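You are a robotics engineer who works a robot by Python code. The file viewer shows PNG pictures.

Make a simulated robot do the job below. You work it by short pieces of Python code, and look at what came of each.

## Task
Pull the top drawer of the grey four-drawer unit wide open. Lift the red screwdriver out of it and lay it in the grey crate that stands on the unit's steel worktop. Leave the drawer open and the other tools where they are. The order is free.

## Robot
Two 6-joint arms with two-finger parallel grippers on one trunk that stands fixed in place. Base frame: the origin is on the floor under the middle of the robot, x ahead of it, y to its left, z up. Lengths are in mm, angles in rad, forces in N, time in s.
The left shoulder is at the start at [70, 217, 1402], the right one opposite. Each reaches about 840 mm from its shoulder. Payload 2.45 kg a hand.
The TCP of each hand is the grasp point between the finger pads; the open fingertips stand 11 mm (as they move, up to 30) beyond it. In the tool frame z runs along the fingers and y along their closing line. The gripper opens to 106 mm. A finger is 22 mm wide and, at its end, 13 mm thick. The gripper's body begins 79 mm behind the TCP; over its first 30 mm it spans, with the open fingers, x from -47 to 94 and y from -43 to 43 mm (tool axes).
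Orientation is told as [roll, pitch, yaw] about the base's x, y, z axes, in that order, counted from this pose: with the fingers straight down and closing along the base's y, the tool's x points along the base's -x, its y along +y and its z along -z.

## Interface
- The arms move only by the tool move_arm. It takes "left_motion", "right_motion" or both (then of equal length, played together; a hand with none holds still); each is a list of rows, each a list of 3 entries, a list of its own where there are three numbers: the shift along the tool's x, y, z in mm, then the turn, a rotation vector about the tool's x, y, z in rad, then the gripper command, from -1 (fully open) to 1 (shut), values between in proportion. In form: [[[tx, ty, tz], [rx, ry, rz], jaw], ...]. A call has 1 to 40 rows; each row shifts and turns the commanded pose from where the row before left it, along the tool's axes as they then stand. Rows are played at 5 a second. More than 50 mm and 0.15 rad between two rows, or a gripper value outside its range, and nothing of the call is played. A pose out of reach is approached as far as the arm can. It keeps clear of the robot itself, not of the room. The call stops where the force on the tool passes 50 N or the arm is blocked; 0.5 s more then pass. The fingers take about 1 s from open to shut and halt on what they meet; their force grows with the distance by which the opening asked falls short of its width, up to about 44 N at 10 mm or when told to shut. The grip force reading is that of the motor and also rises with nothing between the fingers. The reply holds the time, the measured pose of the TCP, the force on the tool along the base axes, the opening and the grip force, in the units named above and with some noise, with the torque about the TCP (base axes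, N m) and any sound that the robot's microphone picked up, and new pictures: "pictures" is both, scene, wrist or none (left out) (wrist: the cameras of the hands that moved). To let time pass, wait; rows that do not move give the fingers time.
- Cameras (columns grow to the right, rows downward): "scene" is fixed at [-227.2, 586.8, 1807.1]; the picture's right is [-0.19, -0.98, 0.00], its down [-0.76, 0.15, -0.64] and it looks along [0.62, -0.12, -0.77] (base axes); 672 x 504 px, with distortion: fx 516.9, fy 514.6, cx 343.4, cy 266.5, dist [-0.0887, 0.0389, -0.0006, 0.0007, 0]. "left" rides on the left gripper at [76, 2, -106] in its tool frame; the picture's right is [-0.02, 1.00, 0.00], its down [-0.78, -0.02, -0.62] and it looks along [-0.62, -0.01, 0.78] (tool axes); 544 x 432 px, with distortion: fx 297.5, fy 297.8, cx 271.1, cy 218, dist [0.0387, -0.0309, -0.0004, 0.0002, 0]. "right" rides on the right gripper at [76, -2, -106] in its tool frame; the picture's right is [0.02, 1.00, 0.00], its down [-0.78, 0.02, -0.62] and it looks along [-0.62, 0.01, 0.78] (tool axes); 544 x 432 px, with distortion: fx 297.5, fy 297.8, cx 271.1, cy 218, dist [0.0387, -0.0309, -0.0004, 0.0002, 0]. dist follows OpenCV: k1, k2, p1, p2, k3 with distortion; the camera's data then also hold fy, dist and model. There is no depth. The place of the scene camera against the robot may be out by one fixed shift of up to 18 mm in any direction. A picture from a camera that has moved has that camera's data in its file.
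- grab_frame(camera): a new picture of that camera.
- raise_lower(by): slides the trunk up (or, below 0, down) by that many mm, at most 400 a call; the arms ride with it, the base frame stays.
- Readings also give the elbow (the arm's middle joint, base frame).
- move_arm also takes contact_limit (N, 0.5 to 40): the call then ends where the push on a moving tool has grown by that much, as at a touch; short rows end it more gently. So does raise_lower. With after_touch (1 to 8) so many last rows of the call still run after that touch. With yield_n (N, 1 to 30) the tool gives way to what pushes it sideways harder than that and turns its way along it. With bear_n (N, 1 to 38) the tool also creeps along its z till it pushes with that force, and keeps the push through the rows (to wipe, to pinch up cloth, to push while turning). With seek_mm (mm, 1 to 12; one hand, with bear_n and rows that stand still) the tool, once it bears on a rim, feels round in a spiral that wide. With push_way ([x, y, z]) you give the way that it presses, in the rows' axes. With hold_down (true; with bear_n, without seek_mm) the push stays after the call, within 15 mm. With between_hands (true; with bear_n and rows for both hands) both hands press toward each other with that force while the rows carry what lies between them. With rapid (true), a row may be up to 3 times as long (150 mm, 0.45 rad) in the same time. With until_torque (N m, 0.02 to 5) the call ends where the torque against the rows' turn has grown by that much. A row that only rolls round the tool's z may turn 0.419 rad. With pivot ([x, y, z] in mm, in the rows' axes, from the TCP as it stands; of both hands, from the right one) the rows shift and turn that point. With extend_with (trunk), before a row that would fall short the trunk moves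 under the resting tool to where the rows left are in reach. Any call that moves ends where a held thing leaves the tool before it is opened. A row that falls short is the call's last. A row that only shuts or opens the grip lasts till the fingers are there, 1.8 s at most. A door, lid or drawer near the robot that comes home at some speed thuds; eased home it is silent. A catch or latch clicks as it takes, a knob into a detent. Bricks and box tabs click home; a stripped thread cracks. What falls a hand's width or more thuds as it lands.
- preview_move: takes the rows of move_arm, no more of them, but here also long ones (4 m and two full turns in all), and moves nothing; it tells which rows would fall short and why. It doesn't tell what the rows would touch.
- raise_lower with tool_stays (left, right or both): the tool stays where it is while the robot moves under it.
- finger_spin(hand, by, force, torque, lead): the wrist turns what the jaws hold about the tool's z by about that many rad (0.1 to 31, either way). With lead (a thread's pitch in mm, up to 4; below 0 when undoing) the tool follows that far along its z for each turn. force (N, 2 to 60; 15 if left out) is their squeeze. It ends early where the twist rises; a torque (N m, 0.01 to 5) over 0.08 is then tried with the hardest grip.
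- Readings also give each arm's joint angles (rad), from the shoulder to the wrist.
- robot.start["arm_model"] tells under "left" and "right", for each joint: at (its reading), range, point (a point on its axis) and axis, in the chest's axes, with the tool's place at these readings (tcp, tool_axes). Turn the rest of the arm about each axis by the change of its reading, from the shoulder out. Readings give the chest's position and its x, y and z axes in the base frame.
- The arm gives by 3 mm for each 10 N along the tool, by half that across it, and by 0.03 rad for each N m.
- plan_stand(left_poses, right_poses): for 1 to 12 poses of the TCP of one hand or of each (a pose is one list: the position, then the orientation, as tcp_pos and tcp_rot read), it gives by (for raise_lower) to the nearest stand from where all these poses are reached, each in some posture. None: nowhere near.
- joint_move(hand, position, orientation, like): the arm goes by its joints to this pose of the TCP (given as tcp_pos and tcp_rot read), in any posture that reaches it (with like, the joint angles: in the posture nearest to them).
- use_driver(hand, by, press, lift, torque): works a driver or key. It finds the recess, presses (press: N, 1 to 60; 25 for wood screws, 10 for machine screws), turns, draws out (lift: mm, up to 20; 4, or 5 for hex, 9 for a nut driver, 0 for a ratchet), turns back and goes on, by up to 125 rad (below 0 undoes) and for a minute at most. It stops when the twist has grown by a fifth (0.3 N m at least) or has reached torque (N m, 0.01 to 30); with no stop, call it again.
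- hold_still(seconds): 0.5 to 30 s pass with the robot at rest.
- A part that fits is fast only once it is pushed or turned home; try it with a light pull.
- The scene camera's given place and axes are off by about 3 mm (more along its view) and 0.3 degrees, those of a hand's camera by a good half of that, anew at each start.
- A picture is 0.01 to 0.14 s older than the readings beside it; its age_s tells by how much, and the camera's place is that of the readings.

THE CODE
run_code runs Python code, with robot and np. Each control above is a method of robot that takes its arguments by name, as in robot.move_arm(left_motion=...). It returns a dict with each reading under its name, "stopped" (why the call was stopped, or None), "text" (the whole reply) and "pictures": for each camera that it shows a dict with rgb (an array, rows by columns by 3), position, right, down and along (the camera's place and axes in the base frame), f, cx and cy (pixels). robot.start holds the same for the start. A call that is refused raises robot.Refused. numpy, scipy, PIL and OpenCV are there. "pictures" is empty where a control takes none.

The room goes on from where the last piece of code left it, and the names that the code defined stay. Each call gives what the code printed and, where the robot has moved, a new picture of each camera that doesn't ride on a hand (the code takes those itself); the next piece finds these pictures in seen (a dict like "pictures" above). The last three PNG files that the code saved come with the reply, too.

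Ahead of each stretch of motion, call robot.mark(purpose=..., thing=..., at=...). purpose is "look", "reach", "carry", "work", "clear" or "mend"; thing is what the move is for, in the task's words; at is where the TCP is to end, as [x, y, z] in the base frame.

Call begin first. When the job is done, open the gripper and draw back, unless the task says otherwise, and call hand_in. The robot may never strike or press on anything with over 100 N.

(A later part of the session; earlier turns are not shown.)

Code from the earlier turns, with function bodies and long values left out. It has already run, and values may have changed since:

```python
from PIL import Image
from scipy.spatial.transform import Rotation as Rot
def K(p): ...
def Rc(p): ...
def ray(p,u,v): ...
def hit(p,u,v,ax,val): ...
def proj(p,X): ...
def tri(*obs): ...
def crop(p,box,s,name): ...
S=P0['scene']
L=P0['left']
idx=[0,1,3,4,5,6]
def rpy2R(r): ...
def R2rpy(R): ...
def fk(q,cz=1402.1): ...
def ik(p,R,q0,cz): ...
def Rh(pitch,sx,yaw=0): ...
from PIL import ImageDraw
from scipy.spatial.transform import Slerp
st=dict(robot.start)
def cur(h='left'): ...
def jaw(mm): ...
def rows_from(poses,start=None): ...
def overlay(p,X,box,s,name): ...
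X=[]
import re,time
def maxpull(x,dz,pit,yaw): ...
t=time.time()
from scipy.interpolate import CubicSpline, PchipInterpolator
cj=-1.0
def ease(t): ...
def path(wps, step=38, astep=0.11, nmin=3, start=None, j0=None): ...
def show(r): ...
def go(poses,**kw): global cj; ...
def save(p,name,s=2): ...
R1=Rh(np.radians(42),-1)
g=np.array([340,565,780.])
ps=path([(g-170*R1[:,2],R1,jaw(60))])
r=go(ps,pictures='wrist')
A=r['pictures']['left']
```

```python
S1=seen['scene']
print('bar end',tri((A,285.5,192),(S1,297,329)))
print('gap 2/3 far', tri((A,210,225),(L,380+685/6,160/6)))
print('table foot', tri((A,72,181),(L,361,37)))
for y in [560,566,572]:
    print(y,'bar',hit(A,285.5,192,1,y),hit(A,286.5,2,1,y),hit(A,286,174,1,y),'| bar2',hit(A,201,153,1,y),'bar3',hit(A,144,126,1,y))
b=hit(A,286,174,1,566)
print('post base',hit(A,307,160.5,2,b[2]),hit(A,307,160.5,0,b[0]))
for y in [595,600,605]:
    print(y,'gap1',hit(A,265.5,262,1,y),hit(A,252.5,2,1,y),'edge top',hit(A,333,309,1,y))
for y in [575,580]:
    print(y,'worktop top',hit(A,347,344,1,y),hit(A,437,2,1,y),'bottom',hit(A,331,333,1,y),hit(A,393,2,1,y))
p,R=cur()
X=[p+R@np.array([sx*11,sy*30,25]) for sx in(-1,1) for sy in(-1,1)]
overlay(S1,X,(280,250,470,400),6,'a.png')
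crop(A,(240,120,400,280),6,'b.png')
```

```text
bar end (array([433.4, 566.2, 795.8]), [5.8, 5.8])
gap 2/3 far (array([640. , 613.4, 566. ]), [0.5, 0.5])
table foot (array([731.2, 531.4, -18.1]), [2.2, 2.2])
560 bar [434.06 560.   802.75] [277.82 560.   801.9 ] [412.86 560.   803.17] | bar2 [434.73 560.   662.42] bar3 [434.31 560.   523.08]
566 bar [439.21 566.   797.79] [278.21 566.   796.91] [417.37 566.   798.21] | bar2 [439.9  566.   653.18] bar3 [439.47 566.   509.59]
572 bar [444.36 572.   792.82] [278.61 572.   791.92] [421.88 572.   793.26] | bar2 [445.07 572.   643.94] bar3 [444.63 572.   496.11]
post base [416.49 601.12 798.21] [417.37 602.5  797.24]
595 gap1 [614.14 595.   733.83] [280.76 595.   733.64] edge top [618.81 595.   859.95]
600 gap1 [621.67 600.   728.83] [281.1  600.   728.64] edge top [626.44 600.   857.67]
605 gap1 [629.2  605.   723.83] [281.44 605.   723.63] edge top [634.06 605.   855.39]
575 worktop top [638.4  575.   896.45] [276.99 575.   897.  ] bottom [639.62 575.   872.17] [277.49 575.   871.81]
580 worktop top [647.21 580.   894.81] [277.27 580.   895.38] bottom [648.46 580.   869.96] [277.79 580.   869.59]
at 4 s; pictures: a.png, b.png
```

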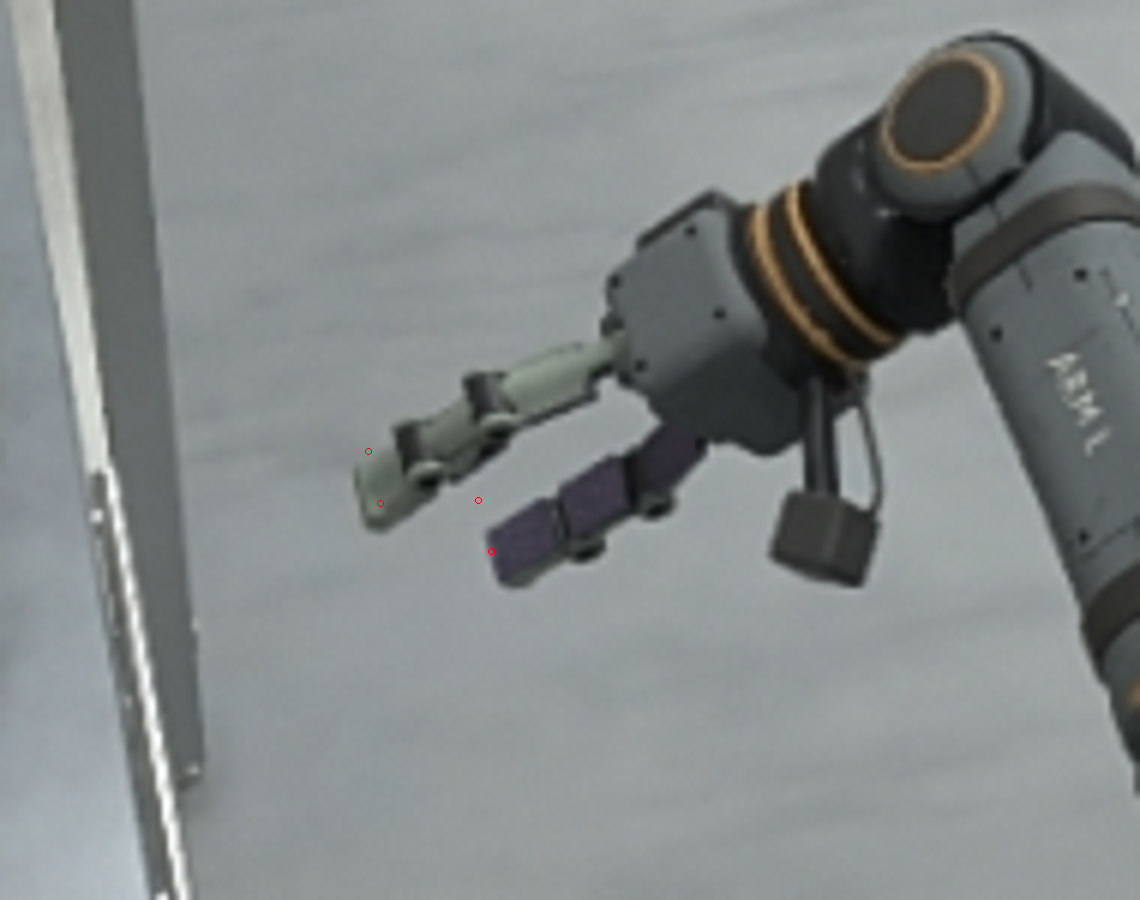

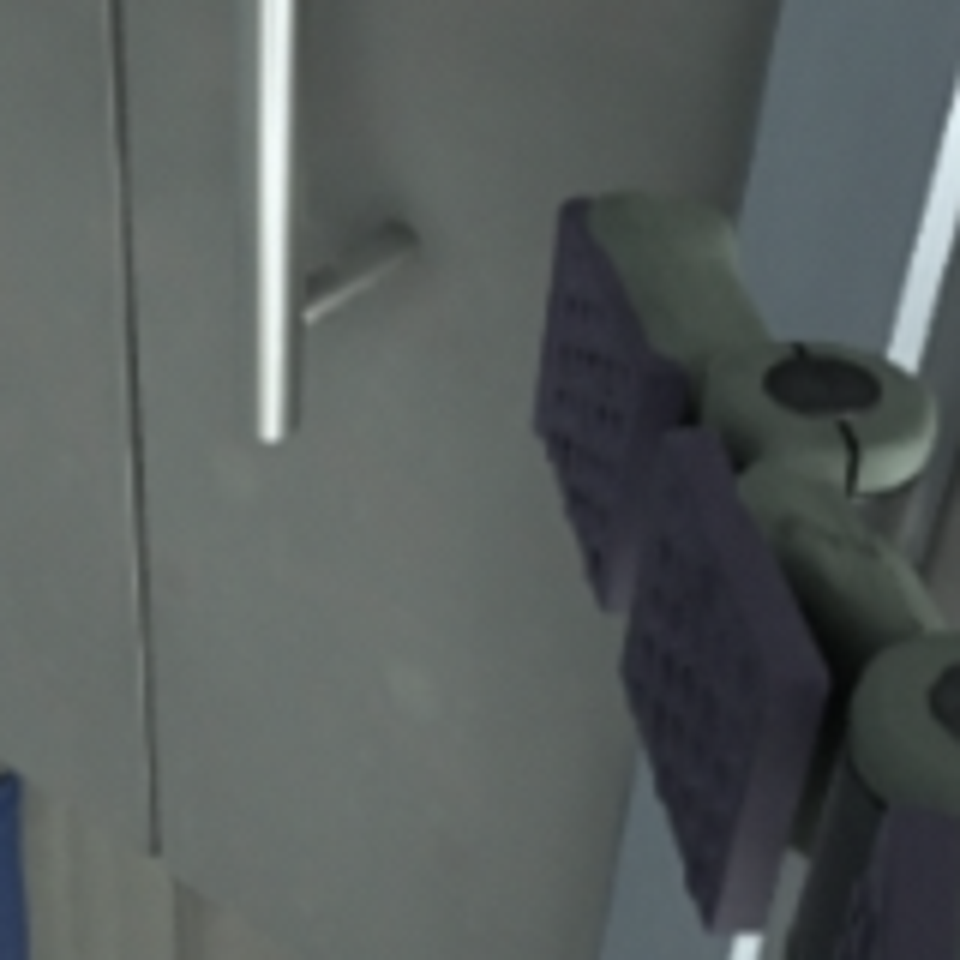

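```python
def toolcam(pic):
    p,R=cur();q=dict(pic)
    q['position']=R.T@(np.array(pic['position'])-p)
    for k in['right','down','along']: q[k]=R.T@np.array(pic[k])
    return q
At=toolcam(A)
for n,(u,v) in dict(tipnear=(668,308),tipfar=(659,383),basenear=(700,362),basefar=(680,442),mid0=(700,385),mid1=(738,460)).items(): print(n,hit(At,u/2,v/2,1,30.2))
for n,(u,v) in dict(tipout=(722,312),k1=(753,370),k1o=(792,378),k2=(815,477),k2o=(862,487),link=(845,730)).items(): print(n,hit(At,u/2,v/2,0,11))
def fixS(p):
    q=dict(p);q['position']=np.array(p['position'])+[8,1.5,6];return q
Sf=fixS(S)
print('bar',tri((A,286,193),(Sf,297,329)))
for y in[60,100,150]: print('body',y,[hit(Sf,u,v,1,y).round() for u,v in[(650,300),(671,345),(671,452),(630,480),(615,480)]])
def Rb(pit,yaw=15): return Rh(np.radians(pit),-1,np.radians(yaw))
for x,yaw in [(385,15),(385,10),(375,15)]:
    bar=np.array([x,568,796.])
    ds=list(range(0,461,20))
    poses=[(bar-80*Rb(55,yaw)[:,2],Rb(55,yaw),0.6)]
    for d in ds:
        R=Rb(np.interp(d,[40,340],[55,83]),yaw);poses.append((bar-[0,d,0]-12*R[:,2],R,0.8))
    print(x,yaw,robot.preview_move(left_motion=rows_from(poses))['text'])
    q=st['left_joint angles']
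    for i in[1,10,20,21]:
        q,e=ik(poses[i][0],poses[i][1],q,1402);print(ds[i-1],q,e)
```

```text
tipnear [11.02 30.2  26.1 ]
tipfar [-10.33  30.2   26.14]
basenear [16.42 30.2  -7.45]
basefar [-7.19 30.2  -2.32]
mid0 [12.86 30.2  -9.93]
mid1 [ 16.22  30.2  -35.68]
tipout [11.   42.37 23.41]
k1 [11.   42.64 -2.12]
k1o [11.   49.34 -5.34]
k2 [ 11.    43.65 -34.08]
k2o [ 11.    49.97 -36.53]
link [ 11.    32.64 -73.9 ]
bar (array([440.6, 568.6, 795.8]), [1.8, 1.8])
body 60 [array([ 120.,   60., 1207.]), array([  51.,   60., 1191.]), array([ -61.,   60., 1064.]), array([-60.,  60., 925.]), array([-46.,  60., 880.])]
body 100 [array([  94.,  100., 1253.]), array([  30.,  100., 1238.]), array([ -73.,  100., 1121.]), array([-72., 100., 992.]), array([-59., 100., 951.])]
body 150 [array([  62.,  150., 1311.]), array([   5.,  150., 1297.]), array([ -88.,  150., 1192.]), array([ -87.,  150., 1076.]), array([ -75.,  150., 1039.])]
385 15 left hand would fall short: row 23, 24, 25 (row 23: the arm would meet the robot's body; short by 23.0 mm and 0.0 rad; no clear posture reaches the last pose from here; it does with the tool turned by [-0.506, -0.017, 0.14] rad about the base axes; with extend_with the robot looks for a place from which the rows are in reach)
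0 [ 0.39  0.4   0.    0.59 -0.29 -1.2   0.02] 2.228963114924582e-13
180 [ 0.16  0.19  0.    1.12 -0.19 -1.54  0.03] 6.89399284571523e-12
380 [ 0.13 -0.13  0.    1.22 -0.24 -1.62  0.07] 9.012901510587851e-14
400 [ 0.13 -0.17  0.    1.21 -0.28 -1.62  0.09] 6.433665770059178e-14
385 10 left hand would fall short: row 22, 23, 24, 25 (row 22: the arm would meet the robot's body; short by 6.0 mm and 0.0 rad; no clear posture reaches the last pose from here; it does with the tool turned by [-0.524, -0.017, 0.087] rad about the base axes; with extend_with the robot looks for a place from which the rows are in reach)
0 [ 0.25  0.42  0.    0.79 -0.23 -1.19  0.02] 3.7605279101582107e-13
180 [ 0.08  0.2   0.    1.23 -0.18 -1.48  0.03] 4.213252684292536e-13
380 [ 0.05 -0.14  0.    1.32 -0.25 -1.56  0.06] 8.6781729536126e-14
400 [ 0.06 -0.19  0.    1.31 -0.3  -1.55  0.07] 1.8248688315762587e-13
375 15 left hand would fall short: row 22, 23, 24, 25 (row 22: the arm would meet the robot's body; short by 4.0 mm and 0.0 rad; no clear posture reaches the last pose from here; it does with the tool turned by [-0.506, -0.017, 0.14] rad about the base axes; with extend_with the robot looks for a place from which the rows are in reach)
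0 [ 0.33  0.41  0.    0.68 -0.26 -1.23  0.02] 4.148662679612816e-13
180 [ 0.12  0.2   0.    1.17 -0.19 -1.55  0.03] 3.7214481792804043e-13
380 [ 0.09 -0.13  0.    1.27 -0.24 -1.63  0.06] 3.0194297979237965e-13
400 [ 0.1  -0.18  0.    1.25 -0.28 -1.62  0.08] 4.669122172156858e-13
at 4 s; pictures: scene
```

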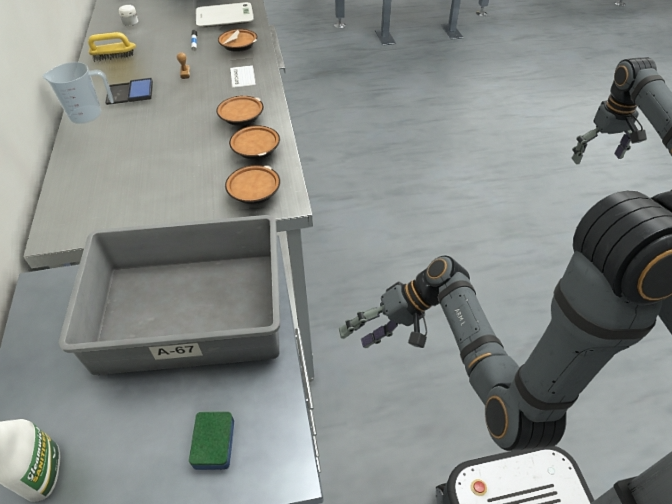

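```python
bar=np.array([385,568.5,796.]);Rg=Rb(55)
ps=path([(bar-70*Rg[:,2],Rg,jaw(28))],step=30)
robot.mark(purpose='reach',thing='top drawer handle',at=(bar-12*Rg[:,2]).tolist())
r=go(ps)
B=robot.grab_frame(camera='left')['pictures']['left']
overlay(B,[[x,568.5,796] for x in range(300,441,20)]+[[419,604,796]],(0,0,544,432),2,'a.png')
```

```text
{'stopped': None, 'clock': 5.9, 'left_tcp_pos': [402.1, 529.7, 851.2], 'left_tcp_rot': [0.629, 0.214, 0.155], 'left_contact_force': [0.6, -0.7, 0.2], 'left_torque': [0.02, 0.02, 0.0], 'left_opening': 27.7, 'left_grip_force': 0.0, 'left_joint angles': [0.243, 0.396, 0.0, 0.995, -0.246, -1.47, -0.003], 'left_elbow': [166.1, 333.5, 1144.3], "left joints allow a turn about the tool's z of": [2.967, -2.967], 'chest position': [4.9, 0.5, 1402.1]}
at 6 s; pictures: scene, a.png
```

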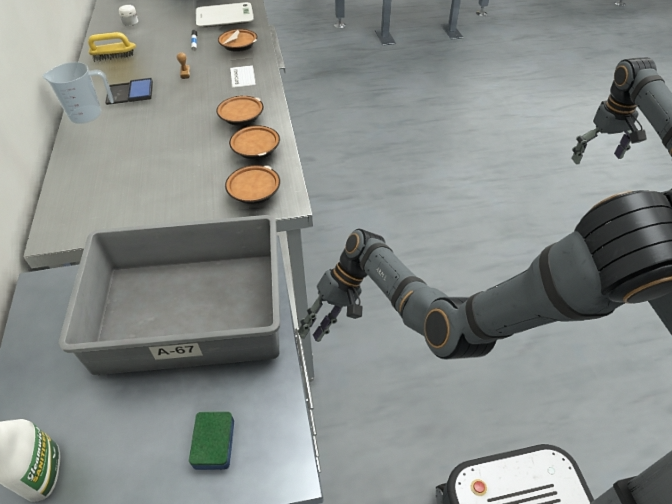

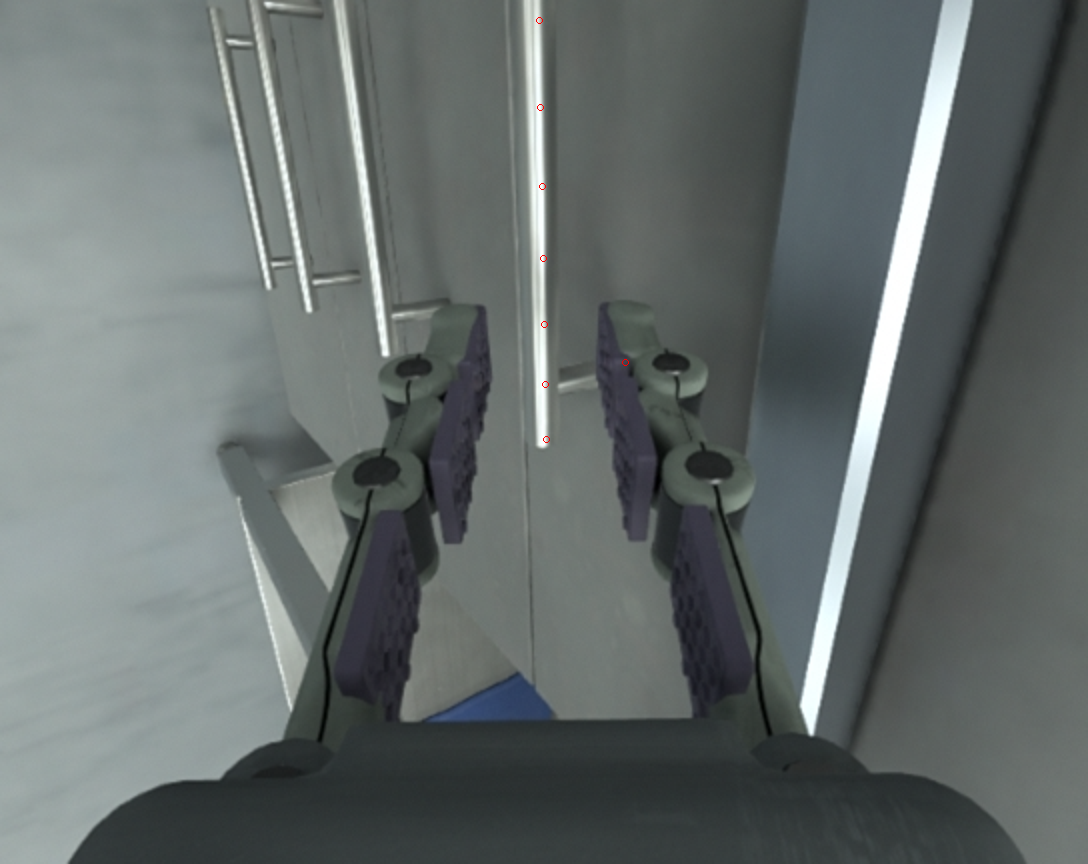

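```python
print('bar end',tri((A,286,192.5),(B,272,221.5)))
print('post/bar',tri((A,286.3,174),(B,271.8,193)))
print('bar2 end',tri((A,201,152),(B,193,177)))
print('bar3 end',tri((A,144,126),(B,154,155)))
print('post3 base',tri((A,162,106),(B,178,138)))
print('post2 base',tri((A,221,128.5),(B,224,153)))
print('gap1',tri((A,265.5,262),(B,266.5,343)))
crop(B,(220,120,330,240),8,'a.png')
Bt=toolcam(B)
for n,(u,v) in dict(tipnear=(601,305),tipfar=(598,375)).items(): print(n,hit(Bt,u/2,v/2,0,11 if 'near' in n else -11))
print(hit(Bt,485/2,308/2,0,11),hit(Bt,652/2,305/2,0,11))
```

```text
bar end (array([440.4, 566.6, 797.8]), [0.2, 0.2])
post/bar (array([420.5, 569. , 795.5]), [0.8, 0.8])
bar2 end (array([441.4, 568.5, 649. ]), [0.7, 0.7])
bar3 end (array([439.9, 566. , 509. ]), [0.4, 0.4])
post3 base (array([419.9, 604.2, 507.7]), [1.1, 1.1])
post2 base (array([421.1, 606.9, 648.8]), [0.5, 0.5])
gap1 (array([638.5, 609.1, 719.6]), [2.1, 2.1])
tipnear [11.   13.85 23.64]
tipfar [-11.    14.29  27.71]
[ 11.   -13.44  23.27] [11.   25.71 23.06]
at 6 s; pictures: a.png
```

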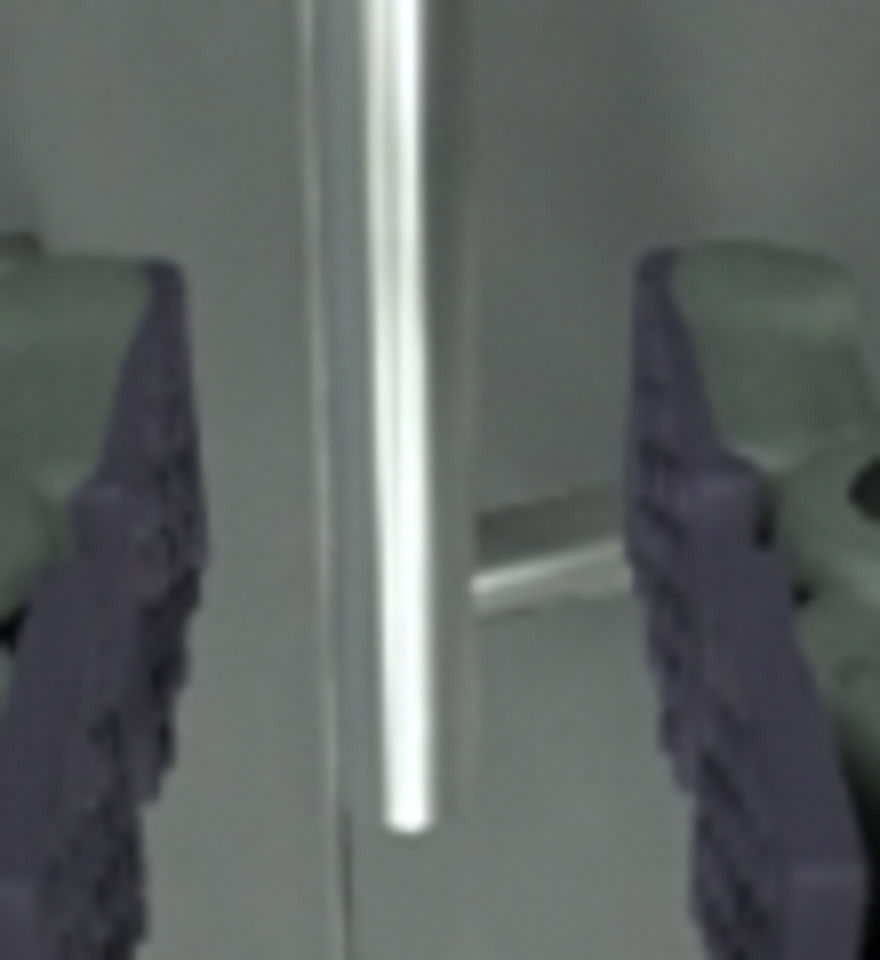

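```python
bar=np.array([385,567.5,796.5])
ps=path([(bar-11*Rg[:,2],Rg,jaw(28))],step=20)
robot.mark(purpose='reach',thing='top drawer handle',at=ps[-1][0].tolist())
r=go(ps,contact_limit=10)
if not r['stopped']:
    r=robot.move_arm(left_motion=[[[0,0,0],[0,0,0],jaw(6)]],pictures='wrist');st.update(r);cj=jaw(6);show(r)
    save(r['pictures']['left'],'a.png')
```

```text
{'stopped': None, 'clock': 9.3, 'left_tcp_pos': [388.6, 560.8, 804.0], 'left_tcp_rot': [0.63, 0.214, 0.155], 'left_contact_force': [0.7, 0.0, -0.4], 'left_torque': [-0.01, 0.03, -0.01], 'left_opening': 27.7, 'left_grip_force': 0.0, 'left_joint angles': [0.353, 0.403, 0.0, 0.654, -0.276, -1.227, 0.024], 'left_elbow': [190.5, 334.7, 1154.7], "left joints allow a turn about the tool's z of": [2.967, -2.967], 'chest position': [4.9, 0.6, 1402.1]}
{'stopped': None, 'clock': 10.1, 'left_tcp_pos': [388.7, 561.2, 802.5], 'left_tcp_rot': [0.627, 0.216, 0.153], 'left_contact_force': [-0.9, -2.2, -0.7], 'left_mean force': [-0.44, -0.44, -0.14], 'left_torque': [-0.04, 0.05, 0.04], 'left_opening': 11.0, 'left_grip_force': 22.1, 'left_joint angles': [0.356, 0.401, 0.0, 0.649, -0.274, -1.225, 0.023], 'left_elbow': [192.5, 334.9, 1156.9], "left joints allow a turn about the tool's z of": [2.967, -2.967], 'chest position': [5.2, 0.5, 1402.0]}
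at 10 s; pictures: scene, a.png
```

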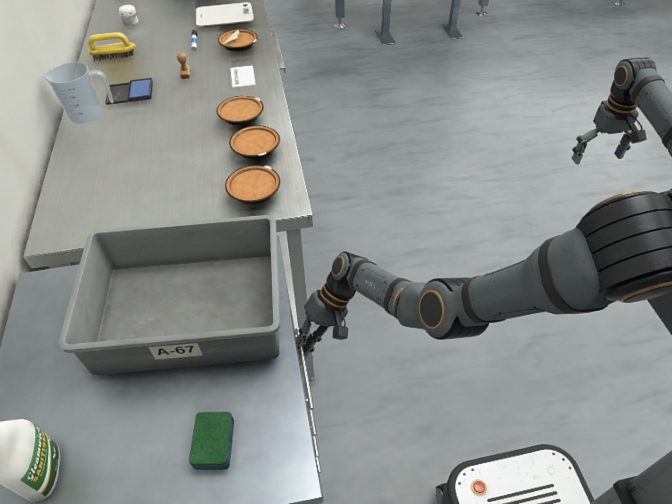

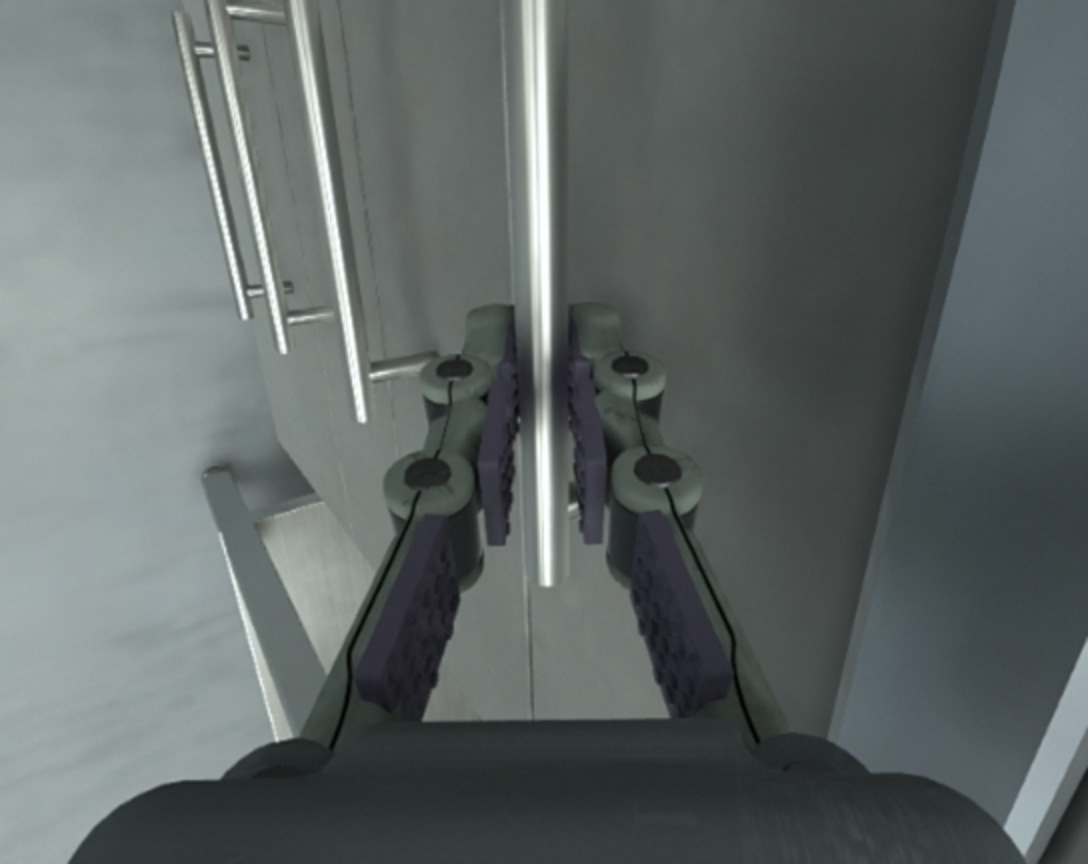

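```python
C=r['pictures']['left']
print('bar end',tri((A,286,192.5),(B,270.5,221.5),(C,274,291)))
p,R=cur();off=np.array([0,0,9.5]);b0=p+R@off;print(b0)
def pullpose(d):
    R=Rb(np.interp(d,[30,330],[54.1,83]));return (b0-[0,d,0]-R@off,R,jaw(6))
steps=[2,3,4,5,7,10,14,17,18,18,18,18,18,16,13,9,6,4]
ps=[pullpose(d) for d in np.cumsum(steps)]
robot.mark(purpose='work',thing='top drawer',at=pullpose(400)[0].tolist())
r=go(ps,pictures='wrist');D=r['pictures']['left'];save(D,'a.png');print(r['text'][-300:])
```

```text
bar end (array([439.3, 565. , 799.1]), [0.5, 0.6, 0.4])
[386.22 566.46 794.99]
{'stopped': None, 'clock': 14.2, 'left_tcp_pos': [388.8, 365.1, 806.5], 'left_tcp_rot': [0.357, 0.24, 0.087], 'left_contact_force': [1.7, 1.4, -0.8], 'left_torque': [0.1, -0.16, 0.0], 'left_opening': 11.0, 'left_grip_force': 22.8, 'left_joint angles': [0.126, 0.171, 0.0, 1.189, -0.176, -1.566, 0.024], 'left_elbow': [135.1, 267.8, 1117.3], "left joints allow a turn about the tool's z of": [2.967, -2.967], 'chest position': [5.1, 0.1, 1402.1]}
[0.855, 0.0, 0.0, 0.857, 0.0, -1.71, 0.0]
right_elbow: [314.4, -217.1, 1229.8]
left joints allow a turn about the tool's z of: [2.967, -2.967]
trunk travel left (down, up): [-874.0, 66.0]
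chest position: [5.1, 0.1, 1402.1]
chest axes: [[1.0, 0.0, -0.0035], [0.0, 1.0, -0.0005], [0.0035, 0.0005, 1.0]]
at 14 s; pictures: scene, a.png
```

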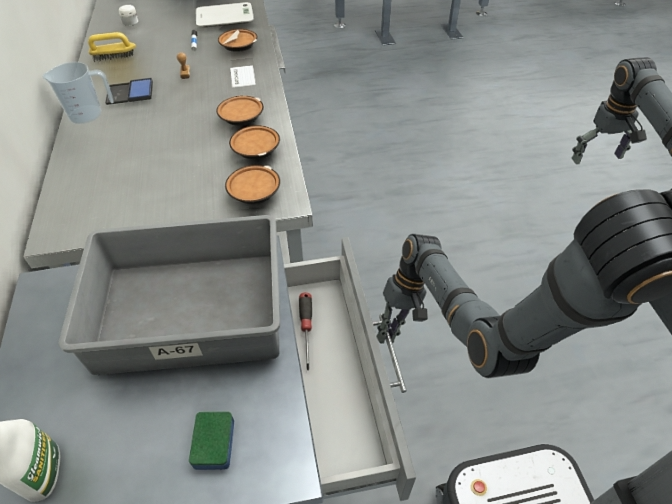

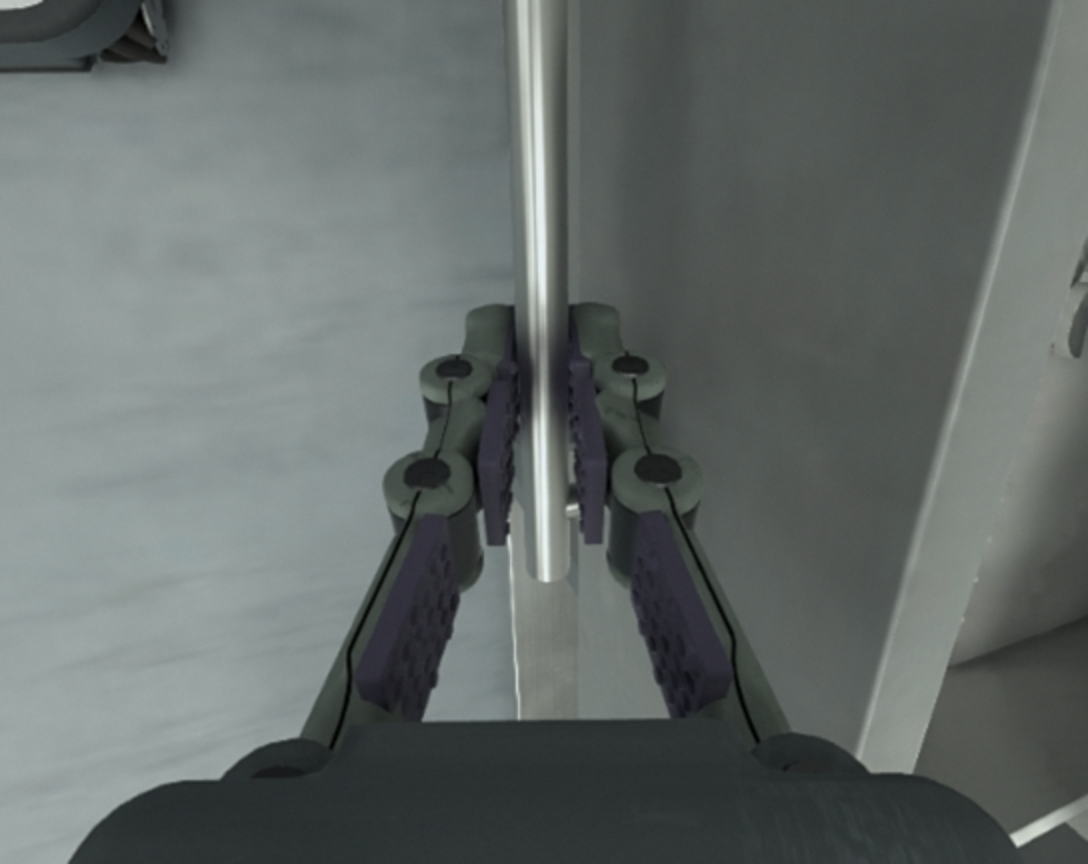

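```python
S2=seen['scene']
ps=[pullpose(d) for d in np.arange(210,401,10)]
rows=rows_from(ps,start=pullpose(200)[:2])
print(robot.preview_move(left_motion=rows)['text'])
robot.mark(purpose='work',thing='top drawer',at=ps[-1][0].tolist())
r=robot.move_arm(left_motion=rows,contact_limit=14,pictures='wrist');st.update(r);show(r)
E=r['pictures']['left'];save(E,'a.png');print(r['text'][:300])
```

```text
left hand would fall short: row 20 (row 20: the arm would meet the robot's body; short by 4.0 mm and 0.0 rad; the last pose is in reach with the trunk moved by 50.0 mm; with extend_with the robot looks for a place from which the rows are in reach)
{'stopped': None, 'clock': 22.6, 'left_tcp_pos': [388.8, 166.9, 807.4], 'left_tcp_rot': [0.132, 0.253, 0.035], 'left_contact_force': [2.3, 1.9, -1.1], 'left_torque': [0.11, -0.06, 0.0], 'left_opening': 11.0, 'left_grip_force': 22.6, 'left_joint angles': [0.11, -0.176, 0.0, 1.244, -0.288, -1.621, 0.084], 'left_elbow': [132.8, 164.2, 1113.1], "left joints allow a turn about the tool's z of": [2.967, -2.793], 'chest position': [5.4, -0.9, 1401.6]}
clock: 22.6
left_tcp_pos: [388.8, 166.9, 807.4]
left_tcp_rot: [0.132, 0.253, 0.035]
left_contact_force: [2.3, 1.9, -1.1]
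left_torque: [0.11, -0.06, 0.0]
left_opening: 11.0
left_grip_force: 22.6
left_joint angles: [0.11, -0.176, 0.0, 1.244, -0.288, -1.621, 0.084]
left_elbow: [132.8, 164.2, 1113.1]
ri
at 23 s; pictures: scene, a.png
```

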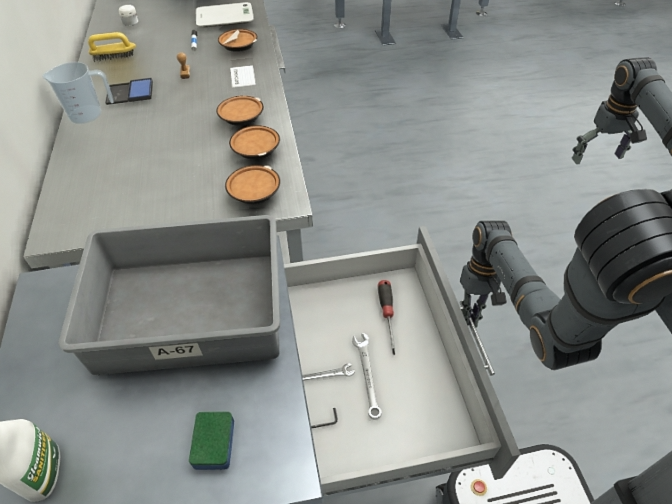

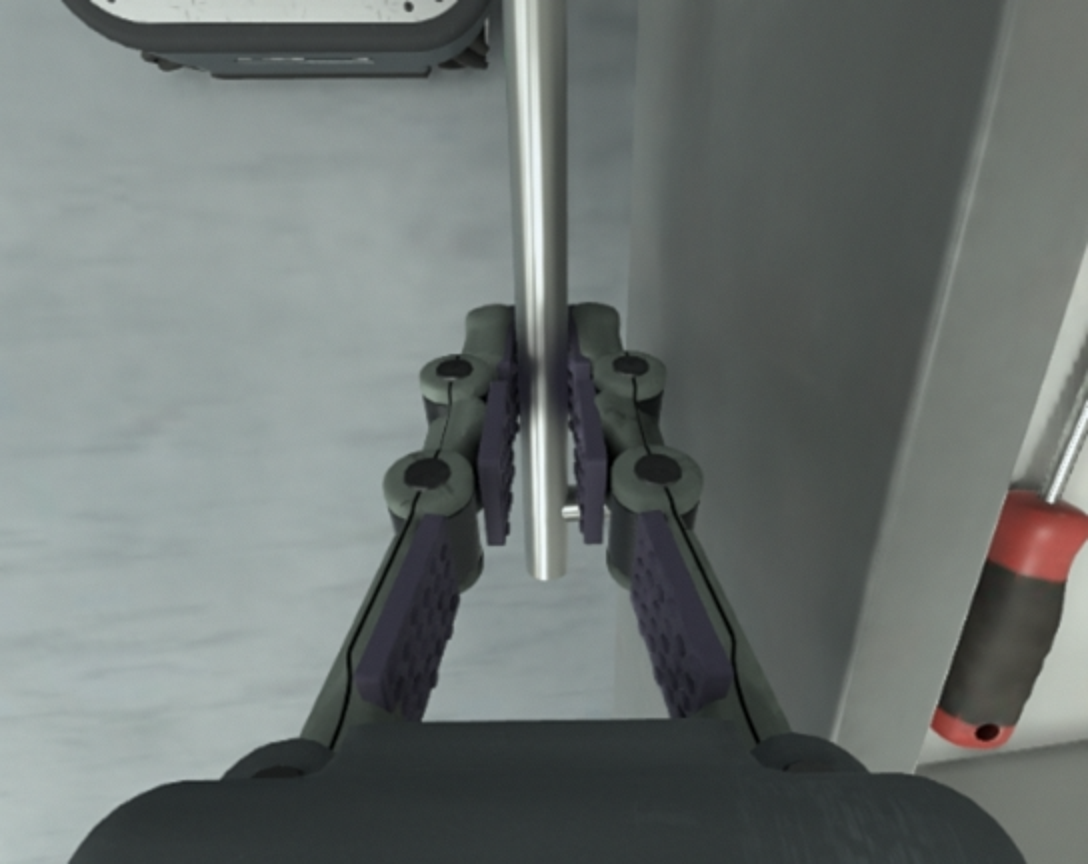

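```python
S3=fixS(seen['scene'])
p,R=cur();off=np.array([0,0,11.5]);b1=p+R@off
pit0=np.degrees(np.arctan2(-R[2,2],R[1,2]));print(b1,pit0)
def pp(d,dz=0,ang=4.5,dd=40):
    R2=Rot.from_rotvec([-np.radians(ang)*min(1,d/dd),0,0]).as_matrix()@R
    return (b1-[0,d,dz]-R2@off,R2,jaw(6))
for dz in[50,64]:
    print(dz,robot.preview_move(left_motion=rows_from([pp(d,dz) for d in range(0,61,5)]))['text'])
crop(S3,(350,265,420,365),10,'a.png')
for z in [896]:
    print('worktop',[hit(S3,u,v,2,z).round() for u,v in [(322,496),(20,273)]],'crate base',[hit(S3,u,v,2,z).round() for u,v in [(93,375),(278,356),(113,269),(270,257)]])
for z in [1000,1016,1030]:
    print('rim',z,[hit(S3,u,v,2,z).round() for u,v in [(60,349),(280,329),(275,215),(89,233)]])
print('rim far corner',tri((S3,275,216),(A,466,384)))
print('front top',[hit(S3,u,v,2,866).round() for u,v in [(424,227),(519,453)]])
```

```text
[385.9  168.31 796.36] 82.70542830692676
50 left hand would fall short: row 6, 7, 8, 9, 10, 11, 12, 13 (row 6: the arm would meet the robot's body; short by 5.0 mm and 0.017 rad; the last pose is in reach with the trunk moved by 50.0 mm; with extend_with the robot looks for a place from which the rows are in reach)
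64 left hand would fall short: row 7, 8, 9, 10, 11, 12, 13 (row 7: the arm would meet the robot's body; short by 6.0 mm and 0.017 rad; no clear posture reaches the last pose from here; it does with the tool turned by [-0.175, -0.192, 0.035] rad about the base axes; with extend_with the robot looks for a place from which the rows are in reach)
worktop [array([ 30., 577., 896.]), array([ 649., 1192.,  896.])] crate base [array([341., 988., 896.]), array([317., 618., 896.]), array([618., 971., 896.]), array([584., 606., 896.])]
rim 1000 [array([ 344., 1011., 1000.]), array([ 313.,  604., 1000.]), array([ 614.,  580., 1000.]), array([ 640.,  991., 1000.])]
rim 1016 [array([ 333., 1002., 1016.]), array([ 302.,  604., 1016.]), array([ 598.,  580., 1016.]), array([ 623.,  983., 1016.])]
rim 1030 [array([ 323.,  995., 1030.]), array([ 293.,  603., 1030.]), array([ 583.,  580., 1030.]), array([ 608.,  976., 1030.])]
rim far corner (array([ 588.1,  583.9, 1018.3]), [4.3, 4.3])
front top [array([635., 212., 866.]), array([ 41., 205., 866.])]
at 23 s; pictures: scene, a.png
```

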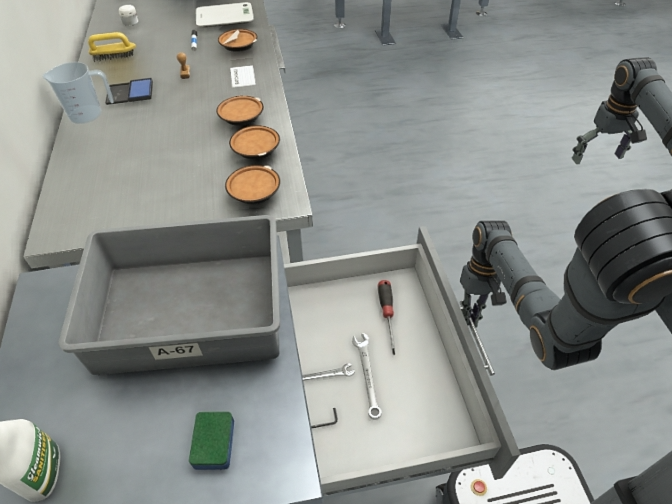

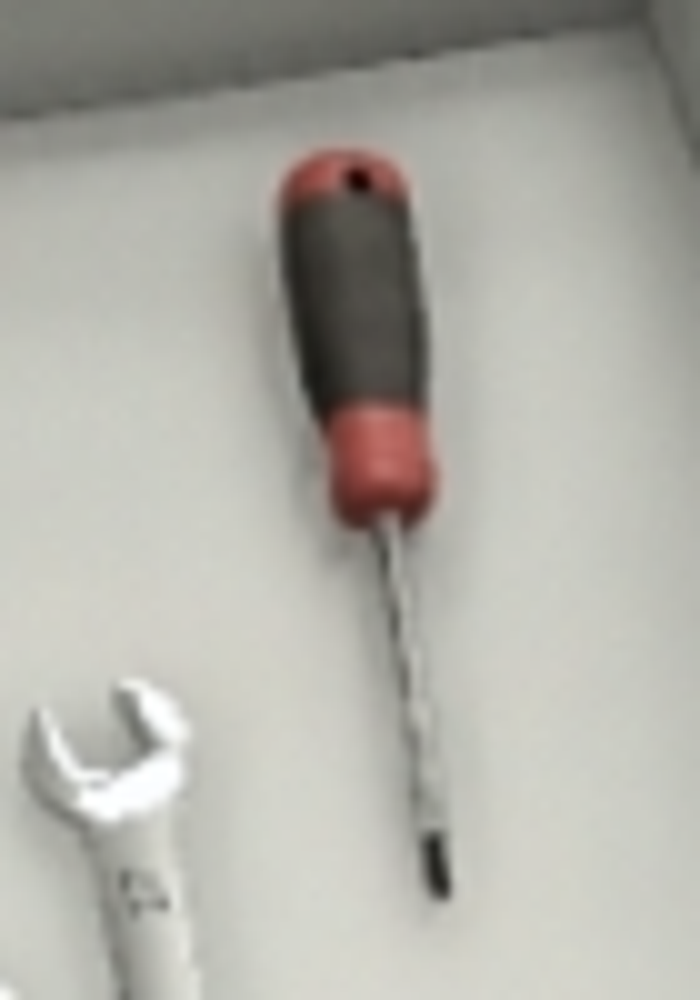

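```python
ps=[pp(d,0,4.3,20) for d in range(5,31,5)]
robot.mark(purpose='work',thing='top drawer',at=ps[-1][0].tolist())
r=go(ps,contact_limit=14,extend_with='trunk',pictures='wrist');F=r['pictures']['left'];save(F,'a.png');print(r['text'][-400:])
```

```text
{'stopped': None, 'clock': 22.9, 'left_tcp_pos': [388.8, 166.9, 807.4], 'left_tcp_rot': [0.132, 0.253, 0.035], 'left_contact_force': [1.8, 1.5, 0.0], 'left_torque': [0.14, -0.08, 0.02], 'left_opening': 11.0, 'left_grip_force': 23.3, 'left_joint angles': [0.11, -0.176, 0.0, 1.244, -0.288, -1.621, 0.084], 'left_elbow': [132.8, 164.2, 1113.1], 'left hand out of reach, approached as far as the arm can': "row 1 (row 1: the arm would meet the robot's body; short by 4.0 mm and 0.017 rad)", "left joints allow a turn about the tool's z of": [2.967, -2.793], 'chest position': [5.4, -0.5, 1401.6]}

right_grip_force: 0.1
right_joint angles: [0.855, 0.0, 0.0, 0.857, 0.0, -1.71, 0.0]
right_elbow: [314.4, -217.1, 1229.8]
left joints allow a turn about the tool's z of: [2.967, -2.793]
moved under the tool (ahead, left, up): [0.0, 0.0, 0.0]
trunk travel left (down, up): [-874.0, 66.0]
chest position: [5.4, -0.5, 1401.6]
chest axes: [[1.0, 0.0, -0.0035], [0.0, 1.0, -0.0001], [0.0035, 0.0001, 1.0]]
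at 23 s; pictures: scene, a.png
```

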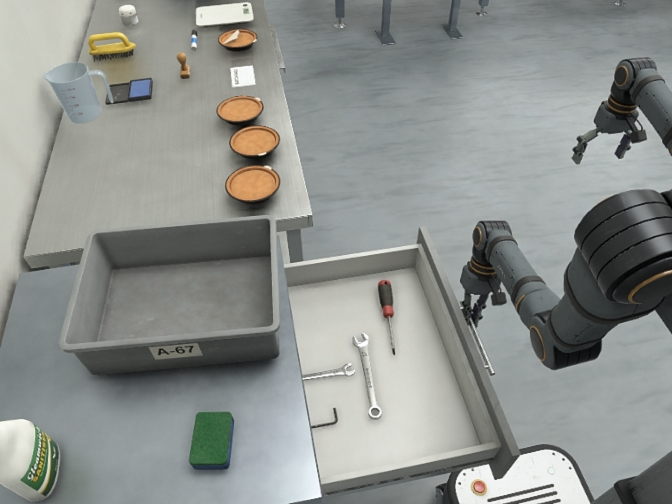

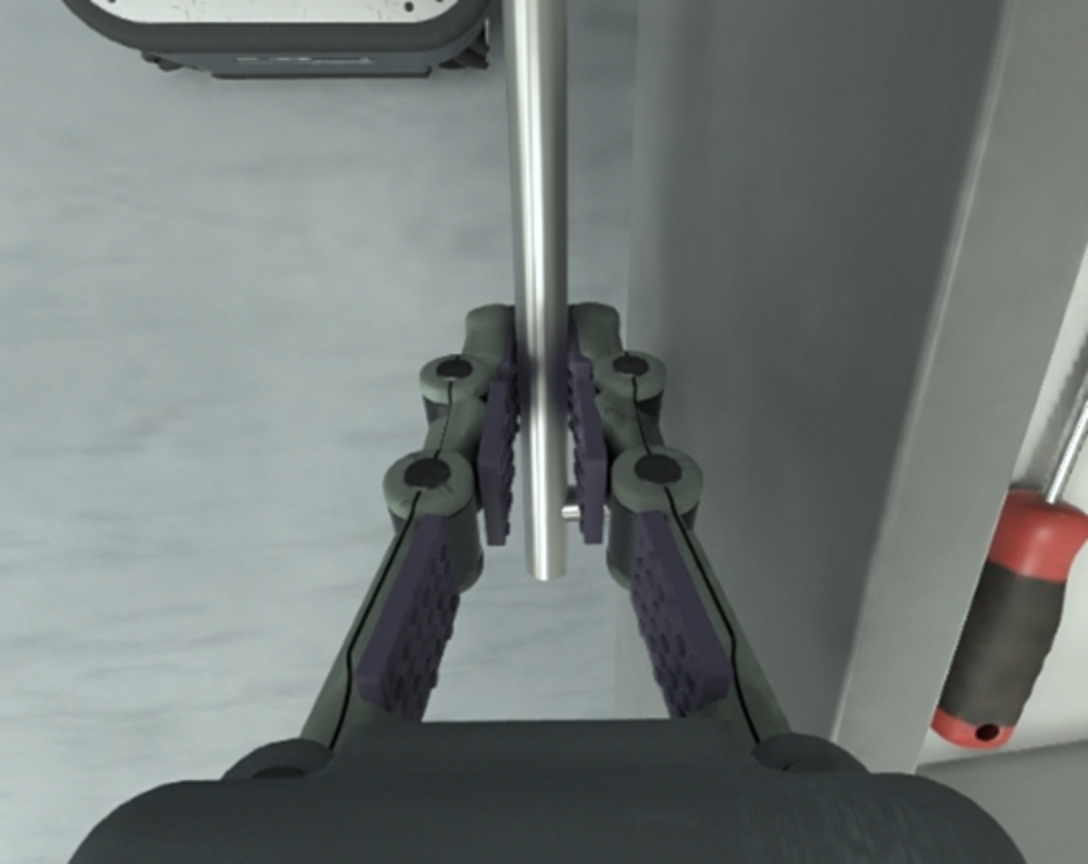

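```python
robot.mark(purpose='work',thing='top drawer',at=ps[-1][0].tolist())
r=robot.raise_lower(by=64,tool_stays='left');st.update(r);show(r)
p,R=cur();b1=p+R@off;pit0=np.degrees(np.arctan2(-R[2,2],R[1,2]));print(b1,pit0)
ps=[pp(d,0,86.5-pit0,20) for d in range(4,41,4)]
t=robot.preview_move(left_motion=rows_from(ps))['text'];print(t)
m=re.search(r'row (\d+)',t);n=int(m.group(1))-1 if m else len(ps)
if n>0 and not r['stopped']:
    r=go(ps[:n],contact_limit=14,pictures='wrist');F=r['pictures']['left'];save(F,'a.png')
```

```text
{'stopped': None, 'clock': 24.6, 'left_tcp_pos': [388.4, 167.2, 807.5], 'left_tcp_rot': [0.13, 0.26, 0.035], 'left_contact_force': [2.1, 2.5, -0.3], 'left_torque': [0.08, 0.09, 0.06], 'left_opening': 11.0, 'left_grip_force': 23.1, 'left_joint angles': [0.23, -0.145, 0.0, 0.88, -0.253, -1.389, 0.15], 'left_elbow': [166.6, 175.7, 1183.4], 'chest position': [6.0, -0.6, 1465.9]}
[385.42 168.59 796.48] 82.82463844119873
left hand would fall short: row 8, 9, 10 (row 8: the arm would meet the robot's body; short by 4.0 mm and 0.0 rad; no clear posture reaches the last pose from here; it does with the tool turned by [-0.175, -0.192, 0.035] rad about the base axes; with extend_with the robot looks for a place from which the rows are in reach)
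{'stopped': None, 'clock': 26.5, 'left_tcp_pos': [388.2, 140.6, 808.4], 'left_tcp_rot': [0.061, 0.255, 0.015], 'left_contact_force': [1.7, 1.5, 0.3], 'left_torque': [0.12, -0.07, -0.01], 'left_opening': 11.5, 'left_grip_force': 23.3, 'left_joint angles': [0.223, -0.168, 0.0, 0.887, -0.209, -1.375, 0.134], 'left_elbow': [162.5, 166.6, 1186.6], "left joints allow a turn about the tool's z of": [3.142, -2.793], 'chest position': [5.8, 0.2, 1466.3]}
at 26 s; pictures: scene, a.png
```

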